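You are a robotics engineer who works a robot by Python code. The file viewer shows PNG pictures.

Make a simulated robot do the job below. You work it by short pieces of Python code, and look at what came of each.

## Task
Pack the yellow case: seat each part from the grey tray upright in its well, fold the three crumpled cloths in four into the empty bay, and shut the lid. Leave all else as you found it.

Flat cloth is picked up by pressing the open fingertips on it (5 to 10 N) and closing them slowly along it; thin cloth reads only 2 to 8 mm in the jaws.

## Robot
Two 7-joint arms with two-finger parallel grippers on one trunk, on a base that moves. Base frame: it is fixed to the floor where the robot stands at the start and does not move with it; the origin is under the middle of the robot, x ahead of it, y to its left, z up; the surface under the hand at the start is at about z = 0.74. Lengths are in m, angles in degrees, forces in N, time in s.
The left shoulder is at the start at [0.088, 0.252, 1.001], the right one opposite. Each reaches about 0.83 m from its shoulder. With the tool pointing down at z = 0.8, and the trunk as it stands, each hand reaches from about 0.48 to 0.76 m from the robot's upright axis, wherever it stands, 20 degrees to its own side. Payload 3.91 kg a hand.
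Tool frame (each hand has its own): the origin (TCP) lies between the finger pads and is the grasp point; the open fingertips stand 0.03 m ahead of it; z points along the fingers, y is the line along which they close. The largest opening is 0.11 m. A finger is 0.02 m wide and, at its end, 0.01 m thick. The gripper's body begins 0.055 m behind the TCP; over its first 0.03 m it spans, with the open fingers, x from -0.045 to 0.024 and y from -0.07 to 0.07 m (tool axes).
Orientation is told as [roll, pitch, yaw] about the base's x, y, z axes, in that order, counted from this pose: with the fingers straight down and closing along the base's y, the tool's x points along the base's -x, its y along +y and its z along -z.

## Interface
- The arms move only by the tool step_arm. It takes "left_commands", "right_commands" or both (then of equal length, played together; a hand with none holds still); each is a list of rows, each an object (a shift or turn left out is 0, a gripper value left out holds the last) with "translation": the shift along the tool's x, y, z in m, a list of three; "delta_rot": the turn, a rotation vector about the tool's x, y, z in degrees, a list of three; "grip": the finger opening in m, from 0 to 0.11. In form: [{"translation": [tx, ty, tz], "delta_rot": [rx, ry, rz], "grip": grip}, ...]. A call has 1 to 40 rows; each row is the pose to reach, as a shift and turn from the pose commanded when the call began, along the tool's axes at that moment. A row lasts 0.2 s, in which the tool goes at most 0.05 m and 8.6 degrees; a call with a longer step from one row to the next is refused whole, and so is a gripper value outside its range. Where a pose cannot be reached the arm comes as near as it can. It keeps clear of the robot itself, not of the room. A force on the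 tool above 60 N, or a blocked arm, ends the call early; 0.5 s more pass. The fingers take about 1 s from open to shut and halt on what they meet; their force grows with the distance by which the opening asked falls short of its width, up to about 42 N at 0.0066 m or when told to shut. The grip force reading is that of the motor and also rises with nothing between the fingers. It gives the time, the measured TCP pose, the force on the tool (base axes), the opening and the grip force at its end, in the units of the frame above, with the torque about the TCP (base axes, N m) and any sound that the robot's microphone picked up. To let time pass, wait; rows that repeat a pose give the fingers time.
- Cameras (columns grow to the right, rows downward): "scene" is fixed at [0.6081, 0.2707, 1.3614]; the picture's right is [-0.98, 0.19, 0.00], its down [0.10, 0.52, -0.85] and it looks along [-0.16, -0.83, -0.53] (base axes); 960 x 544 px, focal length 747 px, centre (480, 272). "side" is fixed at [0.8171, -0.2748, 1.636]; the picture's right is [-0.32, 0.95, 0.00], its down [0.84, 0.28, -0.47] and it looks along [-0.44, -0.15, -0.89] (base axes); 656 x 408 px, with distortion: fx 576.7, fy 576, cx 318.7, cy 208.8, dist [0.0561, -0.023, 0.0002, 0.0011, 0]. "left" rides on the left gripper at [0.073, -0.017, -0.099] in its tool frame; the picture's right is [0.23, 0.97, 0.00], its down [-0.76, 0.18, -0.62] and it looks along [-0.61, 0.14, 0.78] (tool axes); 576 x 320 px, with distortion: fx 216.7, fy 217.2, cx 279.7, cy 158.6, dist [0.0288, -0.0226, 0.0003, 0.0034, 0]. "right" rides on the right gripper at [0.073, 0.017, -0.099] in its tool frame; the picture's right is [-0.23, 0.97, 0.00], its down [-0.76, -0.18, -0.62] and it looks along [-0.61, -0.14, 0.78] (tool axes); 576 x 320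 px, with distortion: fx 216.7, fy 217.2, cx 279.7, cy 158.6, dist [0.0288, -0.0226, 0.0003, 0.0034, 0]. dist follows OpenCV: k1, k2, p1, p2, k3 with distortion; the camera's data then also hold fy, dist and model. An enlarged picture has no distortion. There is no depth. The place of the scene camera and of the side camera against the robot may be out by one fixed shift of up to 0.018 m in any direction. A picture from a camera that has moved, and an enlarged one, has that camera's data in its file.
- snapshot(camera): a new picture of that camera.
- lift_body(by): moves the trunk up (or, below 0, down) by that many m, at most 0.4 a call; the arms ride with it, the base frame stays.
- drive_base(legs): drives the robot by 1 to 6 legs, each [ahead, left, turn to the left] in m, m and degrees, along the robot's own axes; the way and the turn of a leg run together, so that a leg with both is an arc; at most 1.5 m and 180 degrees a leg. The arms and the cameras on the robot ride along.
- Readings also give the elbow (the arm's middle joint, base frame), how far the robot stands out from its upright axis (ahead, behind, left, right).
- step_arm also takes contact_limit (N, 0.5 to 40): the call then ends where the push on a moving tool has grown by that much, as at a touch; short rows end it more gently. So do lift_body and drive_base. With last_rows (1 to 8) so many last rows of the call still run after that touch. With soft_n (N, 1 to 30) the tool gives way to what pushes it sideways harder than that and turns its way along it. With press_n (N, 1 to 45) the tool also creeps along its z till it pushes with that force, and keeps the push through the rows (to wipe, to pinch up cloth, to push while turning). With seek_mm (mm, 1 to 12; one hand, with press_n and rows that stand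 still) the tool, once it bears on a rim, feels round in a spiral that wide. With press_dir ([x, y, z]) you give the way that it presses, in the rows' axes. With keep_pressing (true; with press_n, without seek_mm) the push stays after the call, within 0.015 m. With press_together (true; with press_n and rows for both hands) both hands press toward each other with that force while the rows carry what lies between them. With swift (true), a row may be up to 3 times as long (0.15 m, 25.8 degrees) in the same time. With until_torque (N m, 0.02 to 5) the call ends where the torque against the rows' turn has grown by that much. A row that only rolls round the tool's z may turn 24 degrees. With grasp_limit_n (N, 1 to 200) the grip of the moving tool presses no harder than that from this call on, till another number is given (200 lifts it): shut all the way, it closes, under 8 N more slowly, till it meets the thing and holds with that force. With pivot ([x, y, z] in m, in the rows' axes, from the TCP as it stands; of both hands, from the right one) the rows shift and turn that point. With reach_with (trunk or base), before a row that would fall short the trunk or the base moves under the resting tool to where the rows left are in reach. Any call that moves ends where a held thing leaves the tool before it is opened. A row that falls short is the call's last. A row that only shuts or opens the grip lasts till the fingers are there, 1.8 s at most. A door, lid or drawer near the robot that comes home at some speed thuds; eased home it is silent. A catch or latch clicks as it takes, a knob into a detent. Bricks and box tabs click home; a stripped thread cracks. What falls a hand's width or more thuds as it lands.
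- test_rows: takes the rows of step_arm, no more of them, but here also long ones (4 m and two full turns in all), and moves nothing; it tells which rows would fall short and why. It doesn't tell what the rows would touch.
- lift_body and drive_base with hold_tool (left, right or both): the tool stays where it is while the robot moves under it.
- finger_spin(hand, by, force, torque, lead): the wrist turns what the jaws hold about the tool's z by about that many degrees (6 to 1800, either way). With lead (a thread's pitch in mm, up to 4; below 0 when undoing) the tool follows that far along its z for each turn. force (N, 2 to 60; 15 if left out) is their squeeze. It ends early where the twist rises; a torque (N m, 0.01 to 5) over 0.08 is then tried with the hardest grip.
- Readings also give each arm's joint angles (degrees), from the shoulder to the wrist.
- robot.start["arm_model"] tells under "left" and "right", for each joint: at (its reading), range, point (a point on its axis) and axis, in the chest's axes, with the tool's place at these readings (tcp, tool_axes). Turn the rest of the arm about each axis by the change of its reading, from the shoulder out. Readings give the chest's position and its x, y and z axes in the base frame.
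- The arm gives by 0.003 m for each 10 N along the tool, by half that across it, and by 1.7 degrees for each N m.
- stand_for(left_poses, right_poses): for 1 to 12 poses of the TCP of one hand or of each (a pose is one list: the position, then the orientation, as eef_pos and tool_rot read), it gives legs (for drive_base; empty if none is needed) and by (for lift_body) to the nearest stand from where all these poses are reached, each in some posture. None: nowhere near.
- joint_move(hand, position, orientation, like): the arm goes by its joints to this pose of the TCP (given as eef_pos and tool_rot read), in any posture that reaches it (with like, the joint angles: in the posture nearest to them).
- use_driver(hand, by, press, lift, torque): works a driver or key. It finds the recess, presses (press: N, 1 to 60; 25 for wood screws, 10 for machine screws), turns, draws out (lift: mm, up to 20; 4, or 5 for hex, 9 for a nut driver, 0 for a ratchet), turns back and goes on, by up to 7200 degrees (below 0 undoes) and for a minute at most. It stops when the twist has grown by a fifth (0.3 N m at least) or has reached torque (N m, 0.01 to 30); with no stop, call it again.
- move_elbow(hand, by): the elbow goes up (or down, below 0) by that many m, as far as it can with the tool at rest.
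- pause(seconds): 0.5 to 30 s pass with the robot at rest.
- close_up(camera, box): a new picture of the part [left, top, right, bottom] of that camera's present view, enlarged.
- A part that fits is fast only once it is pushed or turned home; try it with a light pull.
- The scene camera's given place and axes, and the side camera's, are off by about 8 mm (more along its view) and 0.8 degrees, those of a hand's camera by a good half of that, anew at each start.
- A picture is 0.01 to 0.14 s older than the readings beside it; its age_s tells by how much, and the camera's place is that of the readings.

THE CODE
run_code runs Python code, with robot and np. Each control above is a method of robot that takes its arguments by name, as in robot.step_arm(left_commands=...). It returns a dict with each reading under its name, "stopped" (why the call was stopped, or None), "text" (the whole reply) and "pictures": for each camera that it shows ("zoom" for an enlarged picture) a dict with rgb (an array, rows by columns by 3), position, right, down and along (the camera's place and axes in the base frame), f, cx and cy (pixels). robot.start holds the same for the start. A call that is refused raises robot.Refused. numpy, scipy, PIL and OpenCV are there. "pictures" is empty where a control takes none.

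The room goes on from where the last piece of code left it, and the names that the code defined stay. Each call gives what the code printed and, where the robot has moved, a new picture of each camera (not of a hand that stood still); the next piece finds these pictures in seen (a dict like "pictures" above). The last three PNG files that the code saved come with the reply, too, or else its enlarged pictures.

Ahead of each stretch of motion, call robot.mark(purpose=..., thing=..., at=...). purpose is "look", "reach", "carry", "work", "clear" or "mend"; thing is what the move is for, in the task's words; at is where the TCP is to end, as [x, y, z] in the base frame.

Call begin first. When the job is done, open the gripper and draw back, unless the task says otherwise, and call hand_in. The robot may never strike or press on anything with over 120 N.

Request:
begin()

```text
The code runs in /workdir/runs/start0.
t: 0.0
left_eef_pos: [0.4275, -0.0574, 0.9844]
left_tool_rot: [0.3, 0.3, 0.0]
left_force: [0.0, 0.0, 0.0]
left_moment: [0.0, 0.0, 0.0]
left_gripper_width: 0.1098
left_grip_force: 0.0
left_joint angles: [146.1, 3.7, -82.6, 90.7, -69.0, 98.3, -90.2]
left_elbow: [0.3991, 0.2439, 1.121]
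right_eef_pos: [0.3926, -0.4497, 1.0093]
right_tool_rot: [-0.3, -0.1, 0.4]
right_force: [0.0, 0.0, 0.0]
right_moment: [0.0, 0.0, 0.0]
right_gripper_width: 0.1098
right_grip_force: 0.0
right_joint angles: [37.9, 111.9, 17.7, 110.8, 117.6, -99.6, 25.7]
right_elbow: [0.111, -0.5571, 1.1349]
trunk travel left (down, up): [-0.26, 0.254]
robot x, y, heading: [0.0014, -0.0002, -0.2]
stands out: [0.49, 0.32, 0.32, 0.63]
chest position: [0.0713, -0.0001, 1.0127]
chest axes: [[0.8123, 0.0, -0.5832], [0.0, 1.0, 0.0], [0.5832, 0.0, 0.8123]]
at 0 s; pictures: scene, right, left, side
```

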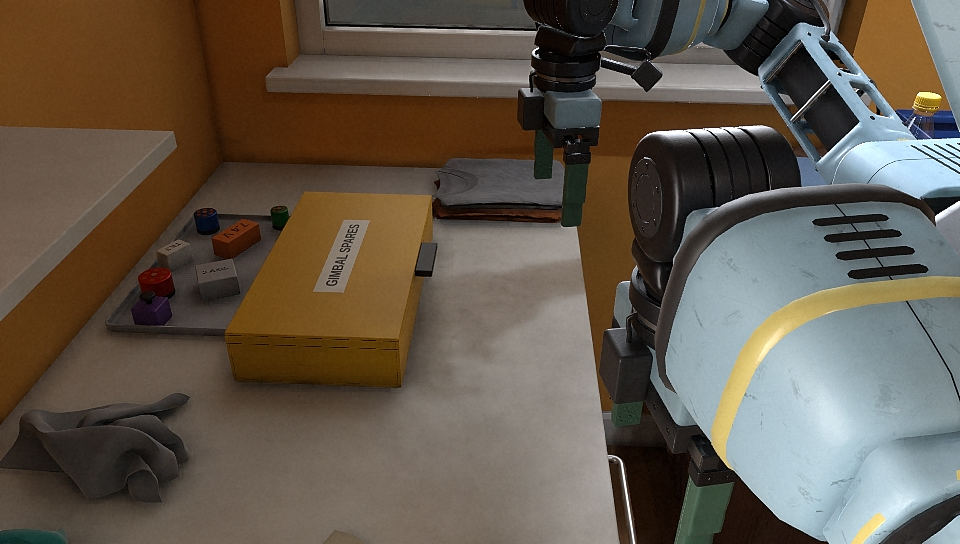

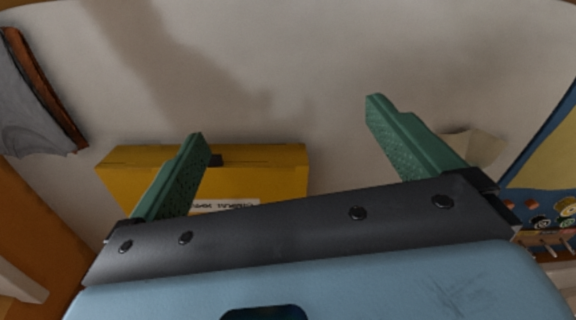

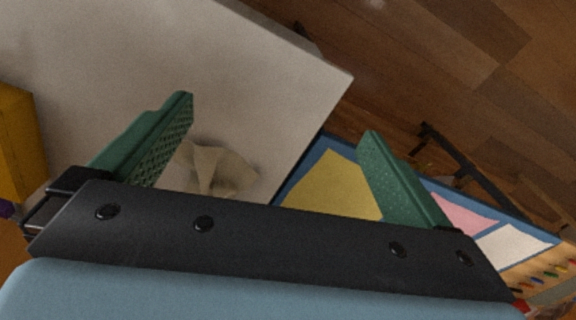

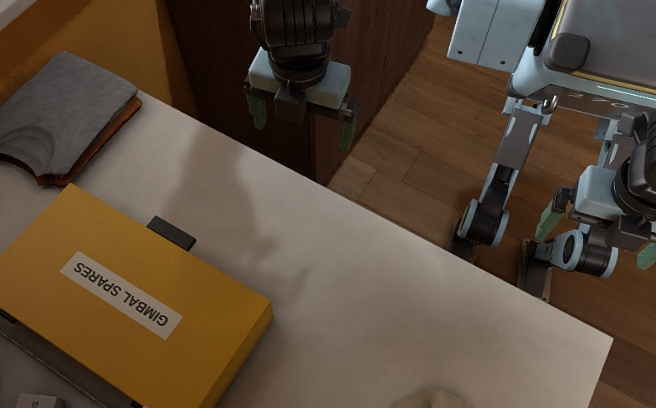

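```python
import json
print(robot.start.keys())
for k,v in robot.start.items():
    if k not in('pictures','text'): print(k, v)
for c,p in robot.start['pictures'].items():
    print(c,{k:(v if k!='rgb' else v.shape) for k,v in p.items()})
from PIL import Image
def save(p,name):
    Image.fromarray(np.asarray(p['rgb']).astype(np.uint8)).save(name)
r=robot.close_up(camera='scene',box=[80,170,320,350])
print(r['text'])
save(r['pictures']['zoom'],'a.png')
r=robot.close_up(camera='scene',box=[200,160,480,400])
save(r['pictures']['zoom'],'b.png')
r=robot.close_up(camera='side',box=[0,160,330,408])
save(r['pictures']['zoom'],'c.png')
```

```text
dict_keys(['stopped', 'text', 't', 'left_eef_pos', 'left_tool_rot', 'left_force', 'left_moment', 'left_gripper_width', 'left_grip_force', 'left_joint angles', 'left_elbow', 'right_eef_pos', 'right_tool_rot', 'right_force', 'right_moment', 'right_gripper_width', 'right_grip_force', 'right_joint angles', 'right_elbow', 'trunk travel left (down, up)', 'robot x, y, heading', 'stands out', 'chest position', 'chest axes', 'pictures', 'arm_model'])
stopped None
t 0.0
left_eef_pos [0.4275, -0.0574, 0.9844]
left_tool_rot [0.3, 0.3, 0.0]
left_force [0.0, 0.0, 0.0]
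left_moment [0.0, 0.0, 0.0]
left_gripper_width 0.1098
left_grip_force 0.0
left_joint angles [146.1, 3.7, -82.6, 90.7, -69.0, 98.3, -90.2]
left_elbow [0.3991, 0.2439, 1.121]
right_eef_pos [0.3926, -0.4497, 1.0093]
right_tool_rot [-0.3, -0.1, 0.4]
right_force [0.0, 0.0, 0.0]
right_moment [0.0, 0.0, 0.0]
right_gripper_width 0.1098
right_grip_force 0.0
right_joint angles [37.9, 111.9, 17.7, 110.8, 117.6, -99.6, 25.7]
right_elbow [0.111, -0.5571, 1.1349]
trunk travel left (down, up) [-0.26, 0.254]
robot x, y, heading [0.0014, -0.0002, -0.2]
stands out [0.49, 0.32, 0.32, 0.63]
chest position [0.0713, -0.0001, 1.0127]
chest axes [[0.8123, 0.0, -0.5832], [0.0, 1.0, 0.0], [0.5832, 0.0, 0.8123]]
arm_model {'left': {'at': [146.12, 3.74, -82.61, 90.71, -69.0, 98.3, -90.17], 'range': [[-66.0, 170.0], [-23.0, 147.0], [-147.0, 147.0], [2.0, 144.0], [-164.0, 164.0], [-115.0, 115.0], [-172.0, 172.0]], 'point': [[0.02, 0.182, 0.0], [0.02, 0.252, 0.0], [0.0755, 0.2585, 0.0827], [0.203, 0.244, 0.2795], [0.212, 0.1482, 0.3157], [0.1958, -0.0586, 0.3397], [0.2276, -0.0583, 0.2949]], 'axis': [[0.0, -1.0, 0.0], [-0.8302, 0.0, 0.5574], [-0.5562, -0.0652, -0.8285], [0.828, -0.1284, -0.5458], [0.0777, 0.9903, -0.1151], [0.8152, 0.0034, 0.5792], [-0.5792, -0.0057, 0.8152]], 'slides': [False, False, False, False, False, False, False], 'tcp': [0.3058, -0.0576, 0.1848], 'tool_axes': [[-0.8152, -0.0004, -0.5792], [-0.0036, 1.0, 0.0044], [0.5792, 0.0057, -0.8152]]}, 'right': {'at': [37.9, 111.89, 17.68, 110.81, 117.55, -99.61, 25.73], 'range': [[-66.0, 170.0], [-23.0, 147.0], [-147.0, 147.0], [2.0, 144.0], [-164.0, 164.0], [-115.0, 115.0], [-172.0, 172.0]], 'point': [[0.02, -0.182, 0.0], [0.02, -0.252, 0.0], [-0.0029, -0.3446, 0.0294], [-0.0388, -0.5574, 0.1221], [0.0221, -0.5394, 0.2029], [0.152, -0.4484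, 0.3388], [0.1842, -0.4488, 0.2942]], 'axis': [[0.0, -1.0, 0.0], [-0.7891, 0.0, -0.6143], [-0.229, -0.9279, 0.2942], [-0.7828, 0.3552, 0.511], [0.6222, 0.4355, 0.6505], [0.3546, -0.8976, 0.2618], [0.5842, -0.0059, -0.8116]], 'slides': [False, False, False, False, False, False, False], 'tcp': [0.263, -0.4496, 0.1846], 'tool_axes': [[-0.8116, -0.0074, -0.5842], [-0.0025, 1.0, -0.0091], [0.5842, -0.0059, -0.8116]]}}
scene {'position': array([0.6081, 0.2707, 1.3614]), 'right': array([-0.9813,  0.1923,  0.    ]), 'down': array([ 0.1025,  0.5229, -0.8462]), 'along': array([-0.1627, -0.8304, -0.5329]), 'f': 747.3, 'cx': 480.0, 'cy': 272.0, 'age_s': 0.038, 'rgb': (544, 960, 3)}
right {'position': array([ 0.32  , -0.4326,  1.1076]), 'right': array([ 0.2216,  0.9752, -0.0034]), 'down': array([ 0.7613, -0.1708,  0.6255]), 'along': array([ 0.6094, -0.1411, -0.7802]), 'f': 216.7, 'cx': 279.7, 'cy': 158.6, 'fy': 217.2, 'dist': array([ 0.0288, -0.0226,  0.0003,  0.0034,  0.    ]), 'model': 'radial', 'age_s': 0.047, 'rgb': (320, 576, 3)}
left {'position': array([ 0.3547, -0.075 ,  1.0839]), 'right': array([-0.2261,  0.974 ,  0.0085]), 'down': array([0.7643, 0.1721, 0.6215]), 'along': array([ 0.6039,  0.147 , -0.7835]), 'f': 216.7, 'cx': 279.7, 'cy': 158.6, 'fy': 217.2, 'dist': array([ 0.0288, -0.0226,  0.0003,  0.0034,  0.    ]), 'model': 'radial', 'age_s': 0.042, 'rgb': (320, 576, 3)}
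side {'position': array([ 0.8171, -0.2748,  1.636 ]), 'right': array([-0.3173,  0.9483,  0.    ]), 'down': array([ 0.8392,  0.2808, -0.4657]), 'along': array([-0.4416, -0.1478, -0.885 ]), 'f': 576.7, 'cx': 318.7, 'cy': 208.8, 'fy': 576.0, 'dist': array([ 0.0561, -0.023 ,  0.0002,  0.0011,  0.    ]), 'model': 'radial', 'age_s': 0.026, 'rgb': (408, 656, 3)}
3.02 times; it has an f, cx and cy of its own
at 0 s; pictures: a.png, b.png, c.png
```

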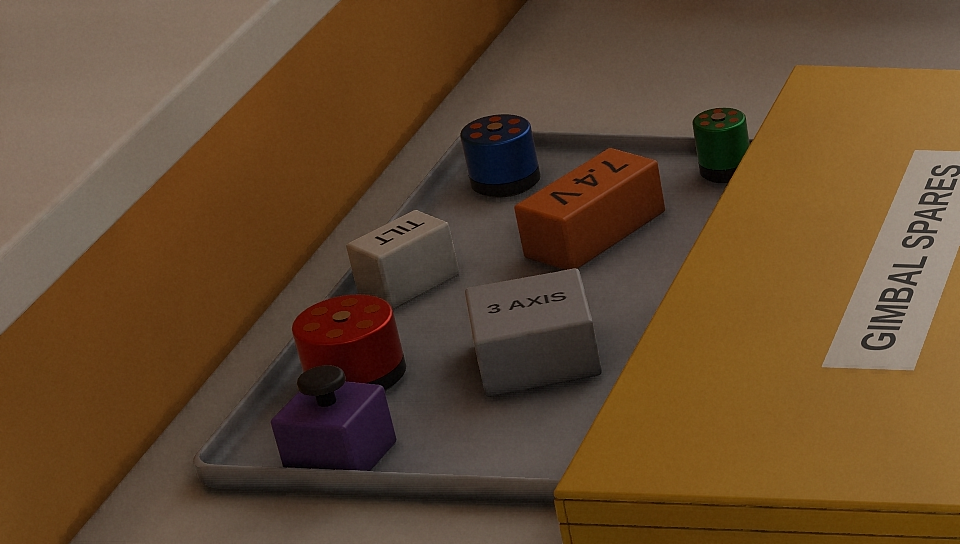

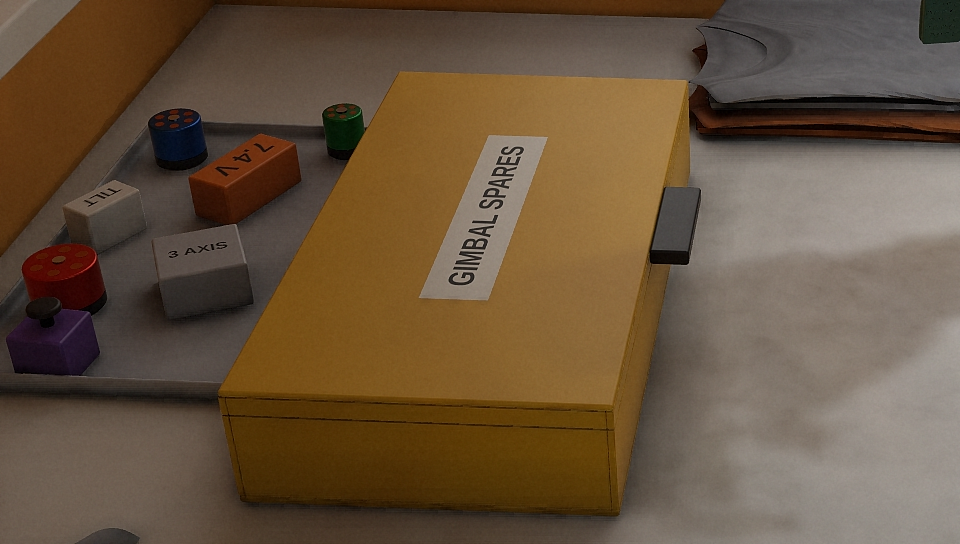

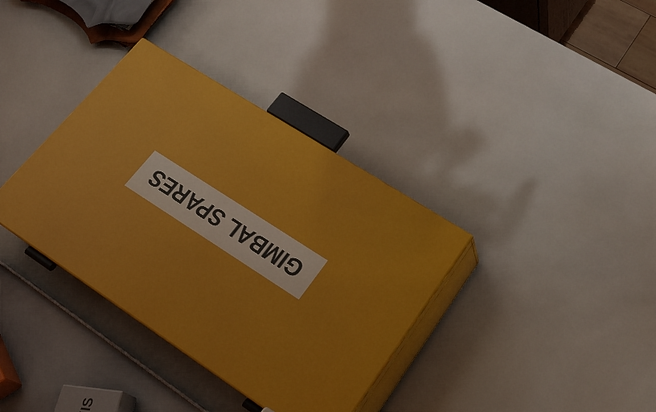

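```python
import cv2
from scipy.spatial.transform import Rotation as Rot
np.set_printoptions(precision=4,suppress=True)
def ray(p,u,v):
    f=p['f'];fy=p.get('fy',f)
    if 'dist' in p and p['dist'] is not None:
        K=np.array([[f,0,p['cx']],[0,fy,p['cy']],[0,0,1.]])
        x,y=cv2.undistortPoints(np.array([[[u,v]]],float),K,np.array(p['dist'],float))[0,0]
    else:
        x=(u-p['cx'])/f;y=(v-p['cy'])/fy
    d=np.array(p['right'])*x+np.array(p['down'])*y+np.array(p['along'])
    return np.array(p['position'],float),d/np.linalg.norm(d)
def hit(p,u,v,z):
    o,d=ray(p,u,v); return o+d*(z-o[2])/d[2]
def tri(*obs):
    A=np.zeros((3,3));b=np.zeros(3);R=[]
    for p,u,v in obs:
        o,d=ray(p,u,v);M=np.eye(3)-np.outer(d,d);A+=M;b+=M@o;R.append((o,M))
    X=np.linalg.solve(A,b)
    return X,[round(float(np.linalg.norm(M@(X-o))),4) for o,M in R]
def proj(p,X):
    X=np.atleast_2d(X)-np.array(p['position'])
    c=np.stack([X@p['right'],X@p['down'],X@p['along']],1)
    x=c[:,0]/c[:,2];y=c[:,1]/c[:,2]
    if 'dist' in p and p['dist'] is not None:
        k1,k2,p1,p2,k3=p['dist'];r2=x*x+y*y;s=1+k1*r2+k2*r2**2+k3*r2**3
        x,y=x*s+2*p1*x*y+p2*(r2+2*x*x),y*s+p1*(r2+2*y*y)+2*p2*x*y
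    return np.stack([x*p['f']+p['cx'],y*p.get('fy',p['f'])+p['cy']],1).squeeze()
P0=robot.start['pictures']
S=P0['scene'];D=P0['side']
print('lid corners')
print(tri((S,432,195),(D,71,182)))
print(tri((S,399,340),(D,271,302)))
print(tri((S,305,192),(D,-3,262)))
print('tab',tri((S,437,243),(D,156,216)),tri((S,433,273),(D,196,238)))
print('label',tri((S,368,221),(D,78,251)),tri((S,342,292),(D,182,316)),tri((S,313,292),(D,167,340)),tri((S,344,220),(D,60,272)))
for n,(u,v) in dict(c1=(305,192),c2=(432,195),c3=(399,340),c4=(226,335)).items():
    print(n,hit(S,u,v,0.805))
for n,(u,v) in dict(b3=(402,387),b4=(235,380),edge1=(578,228),edge2=(618,540),wall1=(222,162),wall2=(0,420),back=(440,166),tray1=(106,328),tray2=(190,217),grey=(110,450),teal=(30,535),beige=(340,535),stack=(500,215)).items():
    print(n,hit(S,u,v,0.74))
for n,(u,v) in dict(e1=(140,92),e2=(612,339),e3=(588,408),beige=(430,400)).items():
    print(n,hit(D,u,v,0.74))
L=P0['left'];Rr=P0['right']
print('beige L',hit(L,215,170,0.75),'corner',hit(L,352,77,0.74),hit(L,272,203,0.74))
print('beige R',hit(Rr,470,148,0.75))
```

```text
lid corners
(array([ 0.4821, -0.812 ,  0.8194]), [0.008, 0.008])
(array([ 0.5739, -0.4288,  0.8274]), [0.0073, 0.0073])
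(array([ 0.6648, -0.8172,  0.849 ]), [0.0095, 0.0095])
tab (array([ 0.4967, -0.6525,  0.8221]), [0.0075, 0.0075]) (array([ 0.5124, -0.5773,  0.8204]), [0.0065, 0.0065])
label (array([ 0.5892, -0.7375,  0.823 ]), [0.0072, 0.0072]) (array([ 0.6348, -0.5425,  0.8284]), [0.0067, 0.0067]) (array([ 0.6721, -0.5477,  0.8294]), [0.0078, 0.0078]) (array([ 0.6263, -0.7458,  0.8236]), [0.0089, 0.0089])
c1 [ 0.6787 -0.901   0.805 ]
c2 [ 0.4705 -0.8486  0.805 ]
c3 [ 0.5652 -0.4625  0.805 ]
c4 [ 0.7734 -0.5136  0.805 ]
b3 [ 0.5664 -0.4509  0.74  ]
b4 [ 0.773 -0.505  0.74 ]
edge1 [ 0.2255 -0.8046  0.74  ]
edge2 [ 0.3799 -0.1806  0.74  ]
wall1 [ 0.8531 -1.2111  0.74  ]
wall2 [ 1.0409 -0.4837  0.74  ]
back [ 0.4204 -1.1062  0.74  ]
tray1 [ 0.9583 -0.6541  0.74  ]
tray2 [ 0.8861 -0.9751  0.74  ]
grey [ 0.9022 -0.4071  0.74  ]
teal [ 0.9554 -0.2994  0.74  ]
beige [ 0.6509 -0.2398  0.74  ]
stack [ 0.347  -0.8771  0.74  ]
e1 [ 0.2362 -0.8371  0.74  ]
e2 [0.4422 0.0778 0.74  ]
e3 [0.5579 0.0539 0.74  ]
beige [ 0.6221 -0.1661  0.74  ]
beige L [ 0.67   -0.1348  0.75  ] corner [0.4377 0.0624 0.74  ] [0.7568 0.0022 0.74  ]
beige R [ 0.6558 -0.121   0.75  ]
at 0 s; pictures: none, as the robot has not moved
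```

```python
def zoom(cam,box,name,gain=1.0):
    r=robot.close_up(camera=cam,box=list(map(int,box)))
    p=r['pictures']['zoom']
    im=np.asarray(p['rgb']).astype(float)
    if gain!=1: im=255*(im/255)**(1/gain)
    Image.fromarray(im.clip(0,255).astype(np.uint8)).save(name)
    return p
z1=zoom('side',[300,0,656,330],'a.png',1.5)
z2=zoom('scene',[540,330,800,544],'b.png',1.6)
z3=zoom('side',[130,0,460,230],'c.png',1.8)
for n,(u,v) in dict(cab1=(325,186),cab2=(435,30),foot1=(462,250),foot2=(535,295)).items():
    print(n,hit(D,u,v,0.0))
print([m for m in dir(robot) if not m.startswith('_')])
```

```text
cab1 [-0.0858 -0.5553  0.    ]
cab2 [-0.8678 -0.3733  0.    ]
foot1 [-0.0031 -0.0845  0.    ]
foot2 [0.0711 0.1472 0.    ]
['Refused', 'start']
at 0 s; pictures: a.png, b.png, c.png
```

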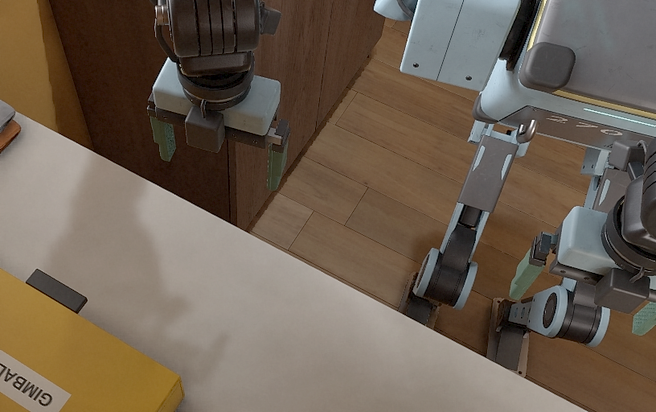

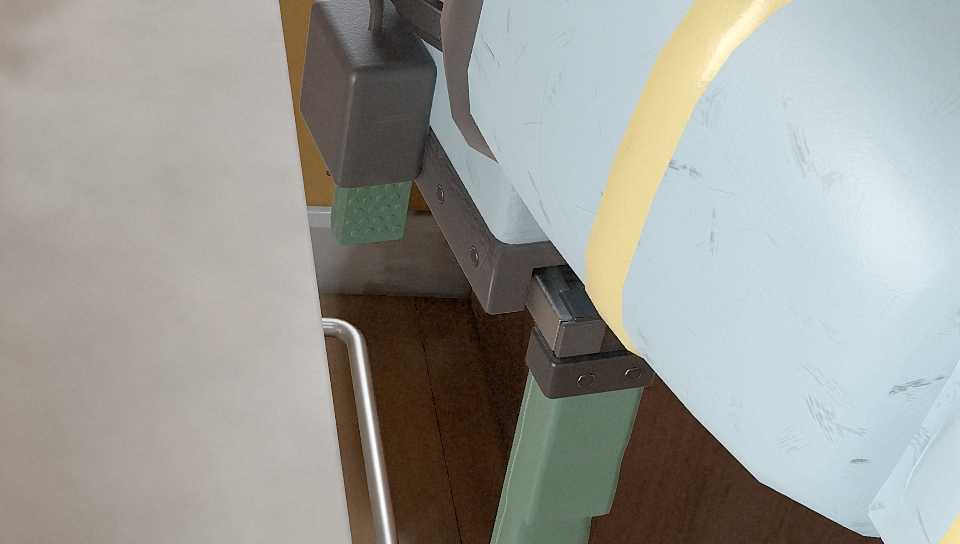

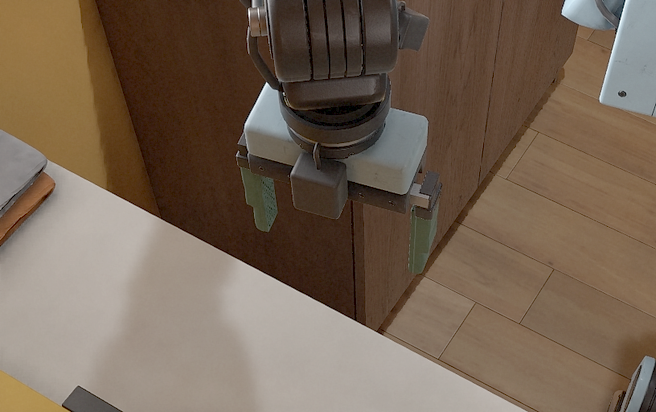

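```python
th=np.radians(-14);U=np.array([np.cos(th),np.sin(th),0]);V=np.array([-np.sin(th),np.cos(th),0]);Z=np.array([0,0,1.])
def uv(p): return np.array([p@U,p@V,p[2]])
def xyz(u,v,z): return u*U+v*V+z*Z
parts=dict(blue=(204,211),green=(280,209),orange=(237,229),white=(173,248),red=(155,274),grey=(215,268),purple=(152,303))
for n,(a,b) in parts.items():
    p=hit(S,a,b,0.775);print(n,p,uv(p))
for n,(a,b) in dict(h1=(620,460),h2=(635,544)).items(): print(n,uv(hit(S,a,b,0.66)))
print('cab',uv(hit(D,325,186,0)),uv(hit(D,435,30,0)))
for z in (0.7,0.8,0.9,1.0): print(z,uv(hit(D,310,110,z)),uv(hit(D,165,0,z)),uv(hit(S,920,135,z)))
for pitch in (0,-15,-30,-45):
  for n in ('blue','purple','green'):
    p=hit(S,*parts[n],0.775)
    try:
        r=robot.stand_for(right_poses=[[*p,0,pitch,-14]])
        print(pitch,n,r['text'])
    except Exception as e: print(e)
```

```text
blue [ 0.85   -0.9229  0.775 ] [ 1.048  -0.6898  0.775 ]
green [ 0.7241 -0.9057  0.775 ] [ 0.9217 -0.7036  0.775 ]
orange [ 0.7904 -0.8471  0.775 ] [ 0.9718 -0.6308  0.775 ]
white [ 0.8831 -0.8032  0.775 ] [ 1.0512 -0.5658  0.775 ]
red [ 0.8977 -0.7293  0.775 ] [ 1.0475 -0.4905  0.775 ]
grey [ 0.8131 -0.7297  0.775 ] [ 0.9655 -0.5113  0.775 ]
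purple [ 0.8892 -0.6513  0.775 ] [ 1.0203 -0.4169  0.775 ]
h1 [ 0.3827 -0.2681  0.66  ]
h2 [ 0.3794 -0.1424  0.66  ]
cab [ 0.051  -0.5595  0.    ] [-0.7517 -0.5722  0.    ]
0.7 [ 0.2637 -0.4693  0.7   ] [ 0.1828 -0.9086  0.7   ] [-0.4209 -1.293   0.7   ]
0.8 [ 0.3273 -0.4265  0.8   ] [ 0.2551 -0.8189  0.8   ] [-0.278  -1.0356  0.8   ]
0.9 [ 0.3909 -0.3838  0.9   ] [ 0.3273 -0.7292  0.9   ] [-0.135  -0.7781  0.9   ]
1.0 [ 0.4546 -0.341   1.    ] [ 0.3996 -0.6395  1.    ] [ 0.0079 -0.5207  1.    ]
0 blue legs: [[0.225, -0.375, 0.0], [0.0, 0.0, 15.0]]
by: 0.0
0 purple legs: [[0.225, -0.375, 0.0], [0.0, 0.0, 15.0]]
by: 0.0
0 green legs: [[0.225, -0.375, 0.0]]
by: 0.0
-15 blue legs: [[0.225, -0.375, 0.0], [0.0, 0.0, 15.0]]
by: 0.0
-15 purple legs: [[0.225, -0.225, 0.0], [0.0, 0.0, 15.0]]
by: 0.0
-15 green legs: [[0.225, -0.3, 0.0]]
by: 0.0
-30 blue legs: [[0.225, -0.375, 0.0], [0.0, 0.0, 15.0]]
by: 0.0
-30 purple legs: [[0.225, -0.225, 0.0]]
by: 0.0
-30 green legs: [[0.225, -0.225, 0.0]]
by: 0.0
-45 blue legs: [[0.225, -0.375, 0.0]]
by: 0.0
-45 purple legs: [[0.225, -0.225, 0.0]]
by: 0.0
-45 green legs: [[0.225, -0.225, 0.0]]
by: 0.0
at 0 s; pictures: scene, side
```

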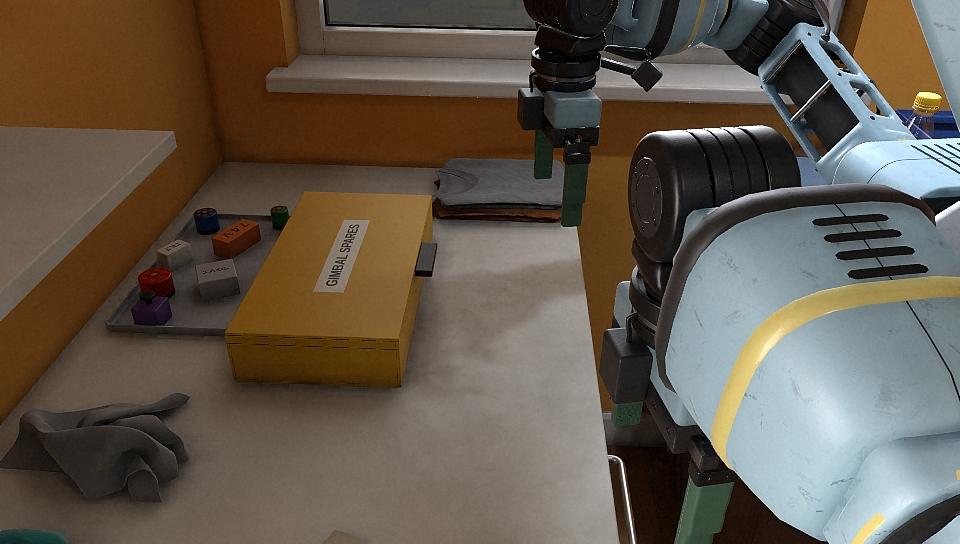

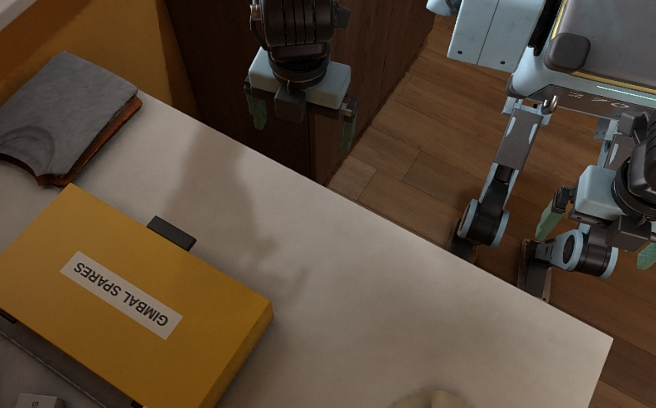

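```python
z1=zoom('left',[200,0,400,110],'a.png',1.8)
z2=zoom('left',[150,110,300,210],'b.png',1.3)
z3=zoom('right',[0,0,576,320],'c.png',1.5)
print(uv(hit(L,352,77,0.74)),uv(hit(L,220,0,0.74)),uv(hit(L,296,24,0.66)),uv(hit(L,320,48,0.66)))
print(tri((L,215,170),(Rr,470,148)))
```

```text
[0.4096 0.1664 0.74  ] [ 0.409  -0.0459  0.74  ] [0.3938 0.0631 0.66  ] [0.406  0.1191 0.66  ]
(array([ 0.6483, -0.1314,  0.7655]), [0.0051, 0.0051])
at 0 s; pictures: a.png, b.png, c.png
```

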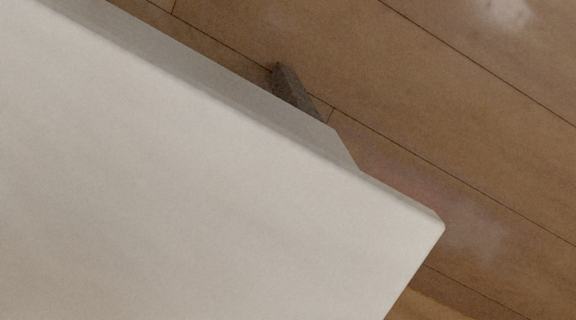

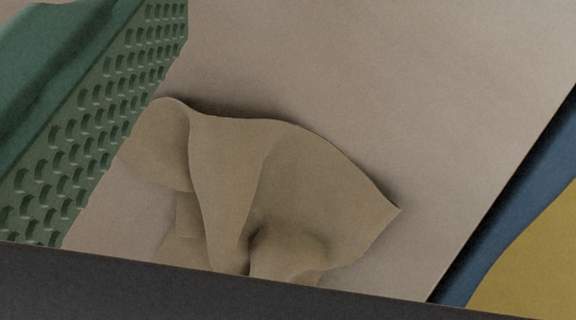

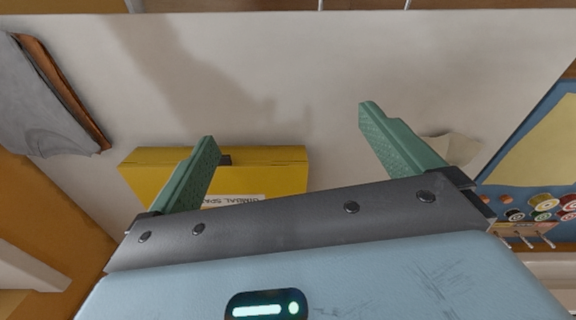

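```python
z1=zoom('right',[0,0,300,60],'a.png',1.8)
z2=zoom('right',[280,0,576,60],'b.png',1.8)
z3=zoom('right',[440,160,576,320],'c.png',1.5)
zf=zoom('right',[0,0,576,320],'d.png',1.5)
print({k:v for k,v in zf.items() if k!='rgb'})
for a,b in ((320,9),(407,8),(135,12),(215,10)): print(uv(hit(zf,a,b,0.66)))
z1=zoom('right',[0,0,300,60],'a.png',1.8)
z2=zoom('right',[280,0,576,60],'b.png',1.8)
z3=zoom('right',[440,160,576,320],'c.png',1.5)
```

```text
{'position': array([ 0.32  , -0.4326,  1.1076]), 'right': array([ 0.2216,  0.9752, -0.0034]), 'down': array([ 0.7613, -0.1708,  0.6255]), 'along': array([ 0.6094, -0.1411, -0.7802]), 'f': 193.8, 'cx': 282.2, 'cy': 158.5, 'age_s': 0.047}
[ 0.4221 -0.2746  0.66  ]
[ 0.4174 -0.1164  0.66  ]
[ 0.4336 -0.6154  0.66  ]
[ 0.4276 -0.4669  0.66  ]
at 0 s; pictures: a.png, b.png, c.png
```

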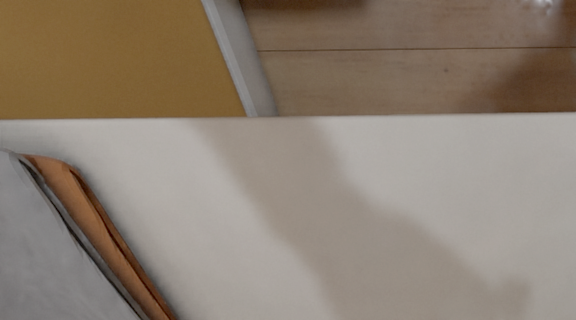

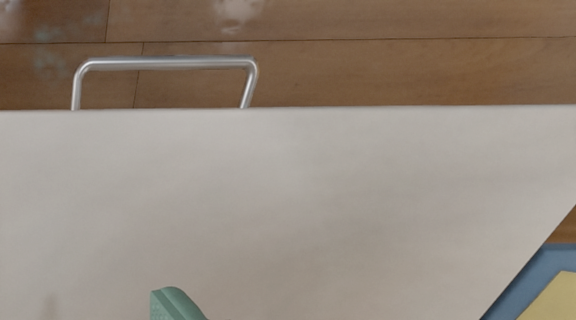

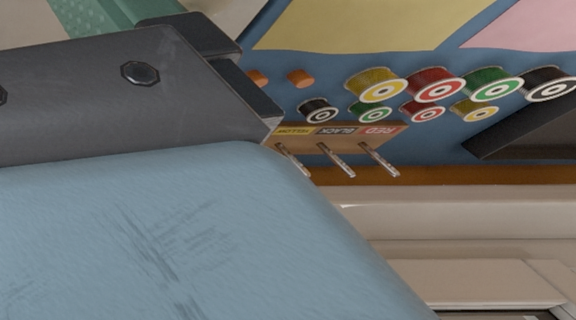

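```python
from scipy.optimize import least_squares
AM=robot.start['arm_model']
R0=np.diag([-1.,1,-1])
def rpy2R(rpy): return Rot.from_euler('xyz',rpy,degrees=True).as_matrix()@R0
def R2rpy(R): return Rot.from_matrix(R@R0.T).as_euler('xyz',degrees=True)
def fk(hand,q,cp,cR):
    m=AM[hand];R=np.eye(3);t=np.zeros(3);pts=[]
    for i in range(7):
        p=np.array(m['point'][i]);a=np.array(m['axis'][i]);a=a/np.linalg.norm(a)
        pts.append(cp+cR@(R@p+t))
        Ri=Rot.from_rotvec(a*np.radians(q[i]-m['at'][i])).as_matrix()
        t=R@(p-Ri@p)+t;R=R@Ri
    return cp+cR@(R@np.array(m['tcp'])+t), cR@R@np.array(m['tool_axes']).T, np.array(pts)
st=robot.start
cp0=np.array(st['chest position']);cR0=np.array(st['chest axes']).T
for h in('left','right'):
    p,R,pts=fk(h,st[h+'_joint angles'],cp0,cR0);print(p,R2rpy(R),pts[3],pts[1])
def chest_at(x,y,hd):
    Rz=Rot.from_euler('z',hd,degrees=True).as_matrix()
    return np.array([x,y,0])+Rz@cp0, Rz@cR0
def ik(hand,p,R,cp,cR,q0=None,w=0.002):
    m=AM[hand];lo,hi=np.array(m['range']).T
    q0=np.clip(np.array(m['at'] if q0 is None else q0,float),lo+2,hi-2)
    def f(q):
        pp,RR,_=fk(hand,q,cp,cR)
        return np.r_[(pp-p)*100,Rot.from_matrix(RR@R.T).as_rotvec()*20,(q-q0)*w]
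    s=least_squares(f,q0,bounds=(lo+1,hi-1),max_nfev=80)
    pp,RR,pts=fk(hand,s.x,cp,cR)
    return s.x,np.linalg.norm(pp-p),np.degrees(Rot.from_matrix(RR@R.T).magnitude()),pts
for (u0,v0,hd) in [(0.17,-0.28,-14),(0.2,-0.28,-14),(0.2,-0.28,0),(0.24,-0.28,-14),(0.24,-0.28,-5)]:
    b=xyz(u0,v0,0);cp,cR=chest_at(b[0],b[1],hd)
    out=[]
    for n in parts:
        p=hit(S,*parts[n],0.775);p[2]=0.775
        for pitch in range(0,-75,-5):
            q,e,a,_=ik('right',p,rpy2R([0,pitch,-20]),cp,cR)
            if e<0.002 and a<1: break
        out.append((n,pitch))
    print(u0,v0,hd,out)
```

```text
[ 0.4273 -0.0579  0.9843] [ 0.3268  0.3038 -0.0392] [0.3992 0.2437 1.1212] [0.0875 0.2519 1.001 ]
[ 0.3926 -0.4495  1.0094] [-0.2976 -0.0782  0.459 ] [ 0.111  -0.5575  1.1346] [ 0.0875 -0.2521  1.001 ]
0.17 -0.28 -14 [('blue', -70), ('green', -20), ('orange', -45), ('white', -70), ('red', -70), ('grey', -70), ('purple', -70)]
0.2 -0.28 -14 [('blue', -70), ('green', -10), ('orange', -30), ('white', -70), ('red', -70), ('grey', -60), ('purple', -70)]
0.2 -0.28 0 [('blue', -30), ('green', 0), ('orange', 0), ('white', -25), ('red', -30), ('grey', 0), ('purple', -35)]
0.24 -0.28 -14 [('blue', -45), ('green', 0), ('orange', -15), ('white', -70), ('red', -70), ('grey', -35), ('purple', -70)]
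0.24 -0.28 -5 [('blue', -20), ('green', 0), ('orange', 0), ('white', -25), ('red', -35), ('grey', 0), ('purple', -50)]
at 0 s; pictures: none, as the robot has not moved
```

```python
def rowto(p0,R0_,p,R,grip=None):
    d={'translation':(R0_.T@(np.array(p)-p0)).tolist(),'delta_rot':np.degrees(Rot.from_matrix(R0_.T@R).as_rotvec()).tolist()}
    if grip is not None: d['grip']=float(grip)
    return d
p0=np.array(st['right_eef_pos']);Rc=rpy2R(st['right_tool_rot'])
for x in (0.70,0.73,0.76,0.79,0.82,0.86,0.9):
    r=robot.test_rows(right_commands=[rowto(p0,Rc,[x,-0.25,0.78],rpy2R([0,0,0]))])
    print(x,r['text'])
    r=robot.stand_for(right_poses=[[x,-0.25,0.78,0,0,0]]);print(r['text'].replace('\n',' '))
```

```text
0.7 right hand would fall short: row 1 (row 1: joint 2 at its end (1 is at the shoulder); short by 0.056 m and 0.0 degrees; another posture of the arm reaches the last pose; with reach_with the robot looks for a place from which the rows are in reach)
legs: [[0.15, 0.0, 0.0]] by: 0.0
0.73 right hand would fall short: row 1 (row 1: joint 2 at its end (1 is at the shoulder); short by 0.087 m and 0.0 degrees; another posture of the arm reaches the last pose; with reach_with the robot looks for a place from which the rows are in reach)
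legs: [[0.15, 0.0, 0.0]] by: 0.0
0.76 right hand would fall short: row 1 (row 1: joint 2 at its end (1 is at the shoulder); short by 0.117 m and 0.0 degrees; the last pose is in reach with the trunk moved by -0.15 m; with reach_with the robot looks for a place from which the rows are in reach)
legs: [[0.15, 0.0, 0.0]] by: -0.1
0.79 right hand would fall short: row 1 (row 1: joint 2 at its end (1 is at the shoulder); short by 0.148 m and 0.0 degrees; no clear posture reaches the last pose from here; it does with the base 0.1 m ahead and 0.0 to the left and the trunk moved by -0.15; with reach_with the robot looks for a place from which the rows are in reach)
legs: [[0.15, 0.0, 0.0], [0.0, 0.0, 15.0]] by: 0.0
0.82 right hand would fall short: row 1 (row 1: joint 2 at its end (1 is at the shoulder); short by 0.178 m and 0.0 degrees; no clear posture reaches the last pose from here; it does with the base 0.2 m ahead and 0.0 to the left; with reach_with the robot looks for a place from which the rows are in reach)
legs: [[0.15, 0.0, 0.0], [0.0, 0.0, 15.0]] by: -0.1
0.86 right hand would fall short: row 1 (row 1: joint 2 at its end (1 is at the shoulder); short by 0.218 m and 0.0 degrees; no clear posture reaches the last pose from here; it does with the base 0.2 m ahead and 0.0 to the left; with reach_with the robot looks for a place from which the rows are in reach)
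legs: [[0.15, 0.0, 0.0], [0.0, 0.0, 30.0]] by: 0.0
0.9 right hand would fall short: row 1 (row 1: joint 2 at its end (1 is at the shoulder); short by 0.259 m and 0.0 degrees; no clear posture reaches the last pose from here; it does with the base 0.2 m ahead and 0.0 to the left and the trunk moved by -0.15; with reach_with the robot looks for a place from which the rows are in reach)
legs: [[0.225, -0.225, 0.0], [0.0, 0.0, 30.0]] by: 0.0
at 0 s; pictures: scene, side
```

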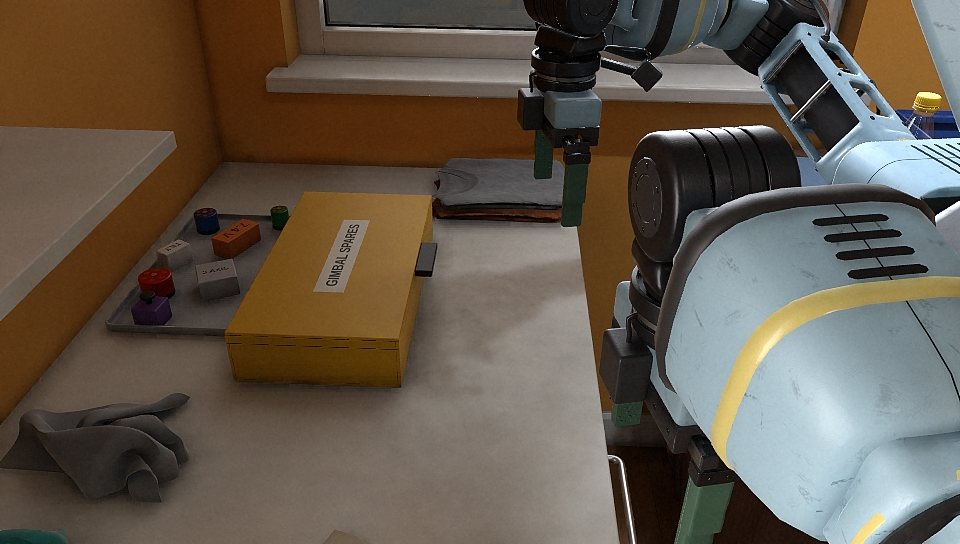

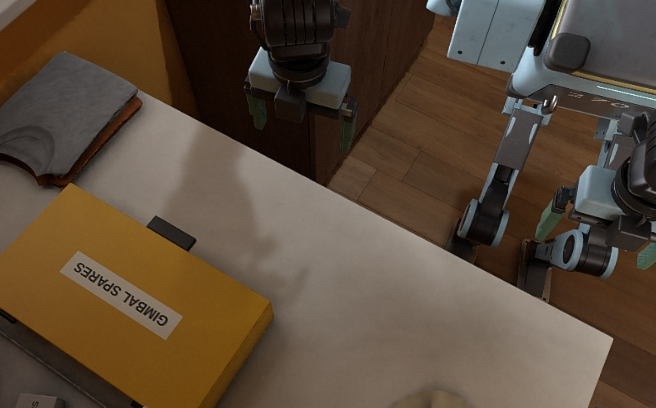

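```python
for z in (1.0,1.05,1.1,1.15,1.2):
    print(z,uv(hit(S,175,131,z)),uv(hit(S,0,292,z)),uv(hit(S,0,127,z)))
for a,b in ((400,165),(400,185),(400,205),(400,240),(480,262),(576,200)):
    o,d=ray(z3,a,b);o=uv(o);d=uv(d);print((a,b),[o+d*(u-o[0])/d[0] for u in (0.9,1.127)])
za=zoom('left',[200,0,400,110],'a.png',1.8)
for a,b in ((335,128),(110,0),(277,63),(358,170),(445,228)):
    print((a,b),[uv(hit(za,a,b,z)) for z in (0.74,0.65,0.6,0.55,0)])
zb=zoom('left',[0,170,200,320],'b.png',1.5)
zc=zoom('scene',[0,100,330,330],'c.png',1.5)
```

```text
1.0 [ 0.9658 -0.4857  1.    ] [ 0.9694 -0.1095  1.    ] [ 1.2006 -0.4878  1.    ]
1.05 [ 0.9048 -0.3618  1.05  ] [ 0.9078 -0.0377  1.05  ] [ 1.1071 -0.3636  1.05  ]
1.1 [ 0.8437 -0.2379  1.1   ] [0.8463 0.0342 1.1   ] [ 1.0135 -0.2394  1.1   ]
1.15 [ 0.7827 -0.114   1.15  ] [0.7847 0.106  1.15  ] [ 0.92   -0.1153  1.15  ]
1.2 [0.7216 0.0099 1.2   ] [0.7232 0.1779 1.2   ] [0.8265 0.0089 1.2   ]
(400, 165) [array([0.9   , 0.4004, 0.8392]), array([1.127 , 0.7482, 0.7136])]
(400, 185) [array([0.9   , 0.3703, 0.8663]), array([1.127 , 0.7039, 0.7534])]
(400, 205) [array([0.9   , 0.3425, 0.8913]), array([1.127 , 0.6631, 0.79  ])]
(400, 240) [array([0.9   , 0.2988, 0.9305]), array([1.127 , 0.599 , 0.8476])]
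(480, 262) [array([0.9   , 0.3654, 0.9518]), array([1.127 , 0.6967, 0.8789])]
(576, 200) [array([0.9   , 0.5767, 0.8824]), array([1.127 , 1.007 , 0.7769])]
(335, 128) [array([0.3959, 0.0909, 0.74  ]), array([0.4047, 0.1113, 0.65  ]), array([0.4095, 0.1226, 0.6   ]), array([0.4144, 0.1339, 0.55  ]), array([0.4681, 0.2584, 0.    ])]
(110, 0) [array([ 0.398 , -0.0256,  0.74  ]), array([ 0.4073, -0.0358,  0.65  ]), array([ 0.4125, -0.0414,  0.6   ]), array([ 0.4177, -0.047 ,  0.55  ]), array([ 0.4748, -0.1089,  0.    ])]
(277, 63) [array([0.3851, 0.0519, 0.74  ]), array([0.3911, 0.062 , 0.65  ]), array([0.3944, 0.0677, 0.6   ]), array([0.3977, 0.0733, 0.55  ]), array([0.4342, 0.1354, 0.    ])]
(358, 170) [array([0.4069, 0.112 , 0.74  ]), array([0.4186, 0.1379, 0.65  ]), array([0.425 , 0.1523, 0.6   ]), array([0.4315, 0.1667, 0.55  ]), array([ 0.5028,  0.325 , -0.    ])]
(445, 228) [array([0.41  , 0.1709, 0.74  ]), array([0.4225, 0.2122, 0.65  ]), array([0.4295, 0.2351, 0.6   ]), array([0.4364, 0.2581, 0.55  ]), array([0.5127, 0.5105, 0.    ])]
at 0 s; pictures: a.png, b.png, c.png
```

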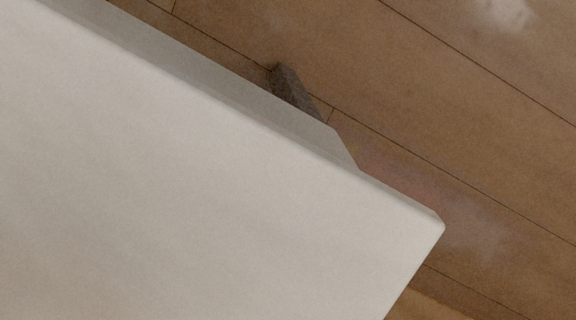

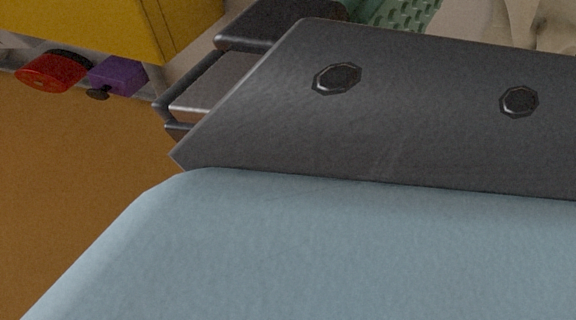

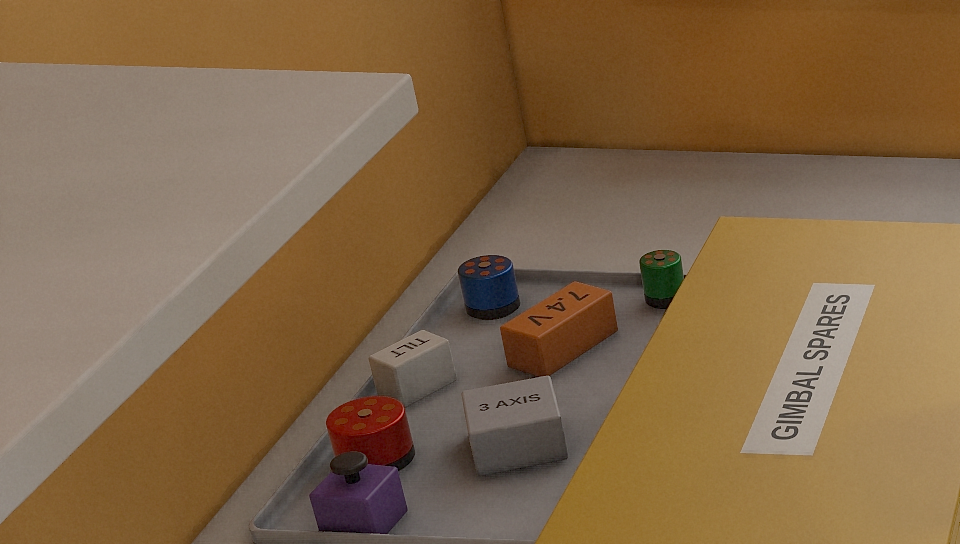

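```python
ZS1=zoom('scene',[490,130,650,235],'a.png',1.8)
ZD1=zoom('side',[235,75,375,165],'b.png',1.8)
ZD2=zoom('side',[520,180,656,290],'c.png',1.8)
def tips(pos,rpy,w):
    R=rpy2R(rpy);out={}
    for s in(-1,1):
        for sx in(-1,1):
            for o in(0,1):
                out[(s,sx,o)]=np.array(pos)+R@np.array([sx*0.01,s*(w/2+0.01*o),0.03])
    return out
for h,zs in(('right',(ZS1,ZD1)),('left',(ZD2,))):
    T=tips(st[h+'_eef_pos'],st[h+'_tool_rot'],0.1098)
    for z in zs: print(h,{k:proj(z,v).round(0).tolist() for k,v in T.items()})
```

```text
right {(-1, -1, 0): [243.0, 281.0], (-1, -1, 1): [232.0, 262.0], (-1, 1, 0): [328.0, 274.0], (-1, 1, 1): [316.0, 255.0], (1, -1, 0): [376.0, 512.0], (1, -1, 1): [390.0, 536.0], (1, 1, 0): [470.0, 503.0], (1, 1, 1): [485.0, 527.0]}
right {(-1, -1, 0): [103.0, 260.0], (-1, -1, 1): [72.0, 251.0], (-1, 1, 0): [127.0, 209.0], (-1, 1, 1): [96.0, 200.0], (1, -1, 0): [450.0, 356.0], (1, -1, 1): [483.0, 365.0], (1, 1, 0): [471.0, 303.0], (1, 1, 1): [503.0, 311.0]}
left {(-1, -1, 0): [205.0, 237.0], (-1, -1, 1): [176.0, 229.0], (-1, 1, 0): [214.0, 188.0], (-1, 1, 1): [185.0, 179.0], (1, -1, 0): [533.0, 331.0], (1, -1, 1): [563.0, 340.0], (1, 1, 0): [538.0, 279.0], (1, 1, 1): [568.0, 288.0]}
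at 0 s; pictures: a.png, b.png, c.png
```

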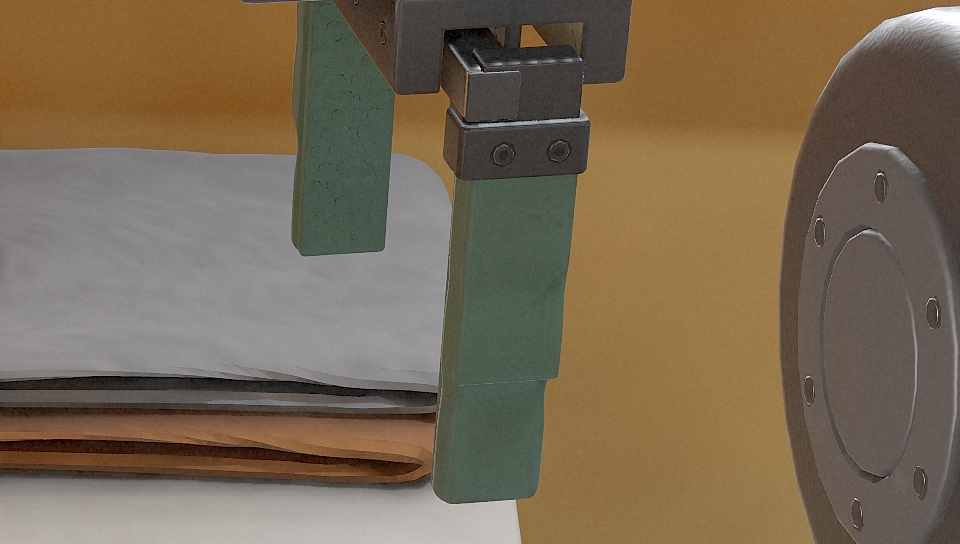

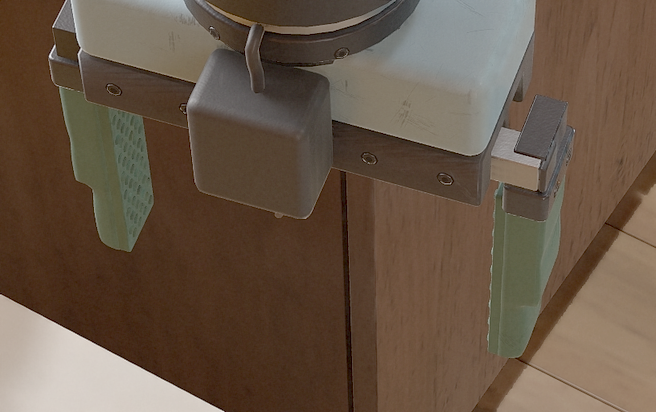

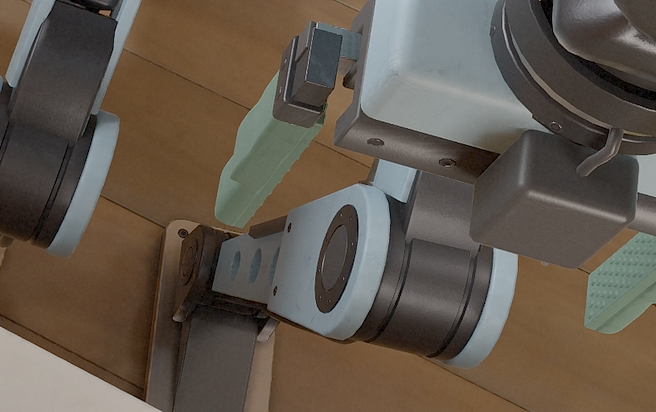

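```python
ZS2=zoom('scene',[280,180,480,300],'a.png',1.5)
ZS3=zoom('scene',[210,280,450,400],'b.png',1.5)
ZD3=zoom('side',[50,170,290,340],'c.png',1.5)
```

```text
at 0 s; pictures: a.png, b.png, c.png
```

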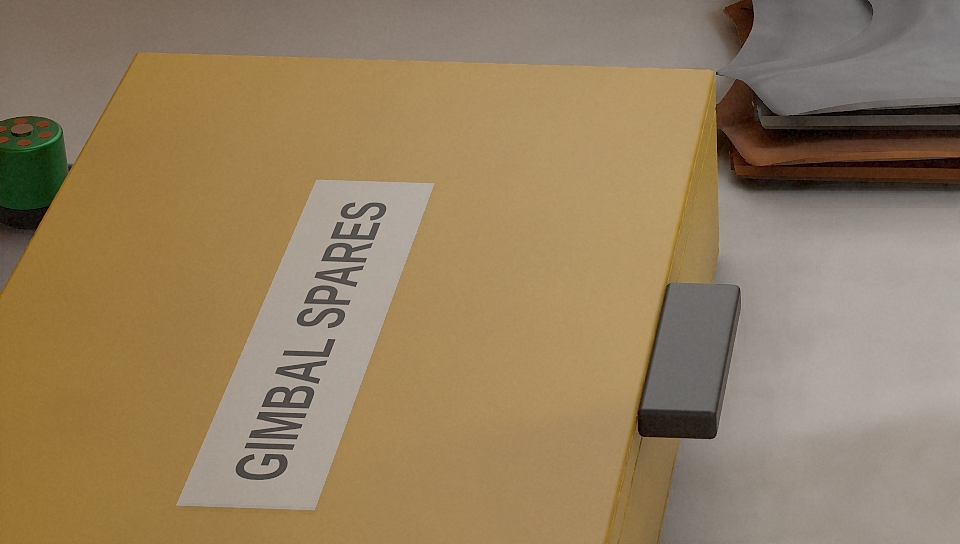

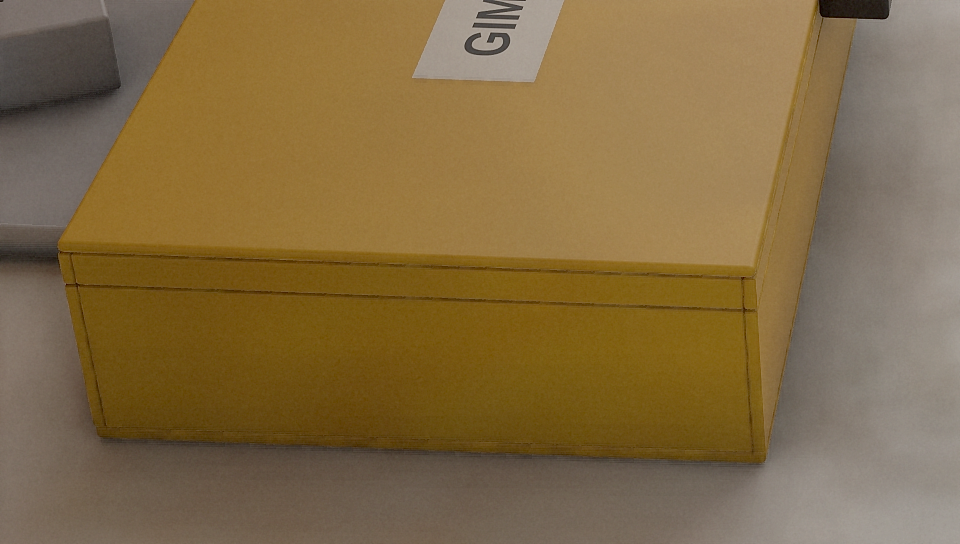

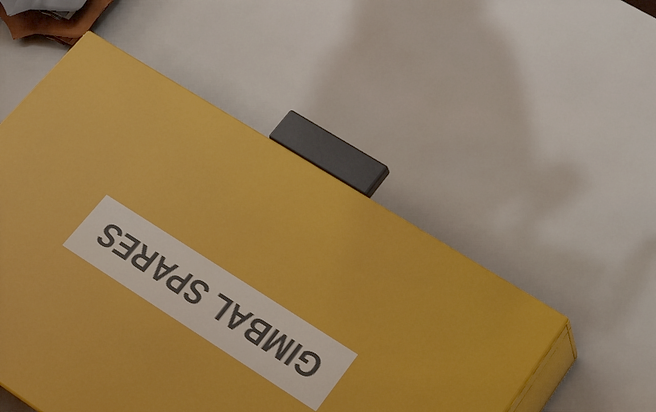

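```python
ZR1=zoom('right',[85,125,225,225],'a.png',1.5)
ZR2=zoom('right',[195,125,335,225],'b.png',1.5)
ZD4=zoom('side',[520,290,656,380],'c.png',1.5)
```

```text
at 0 s; pictures: a.png, b.png, c.png
```

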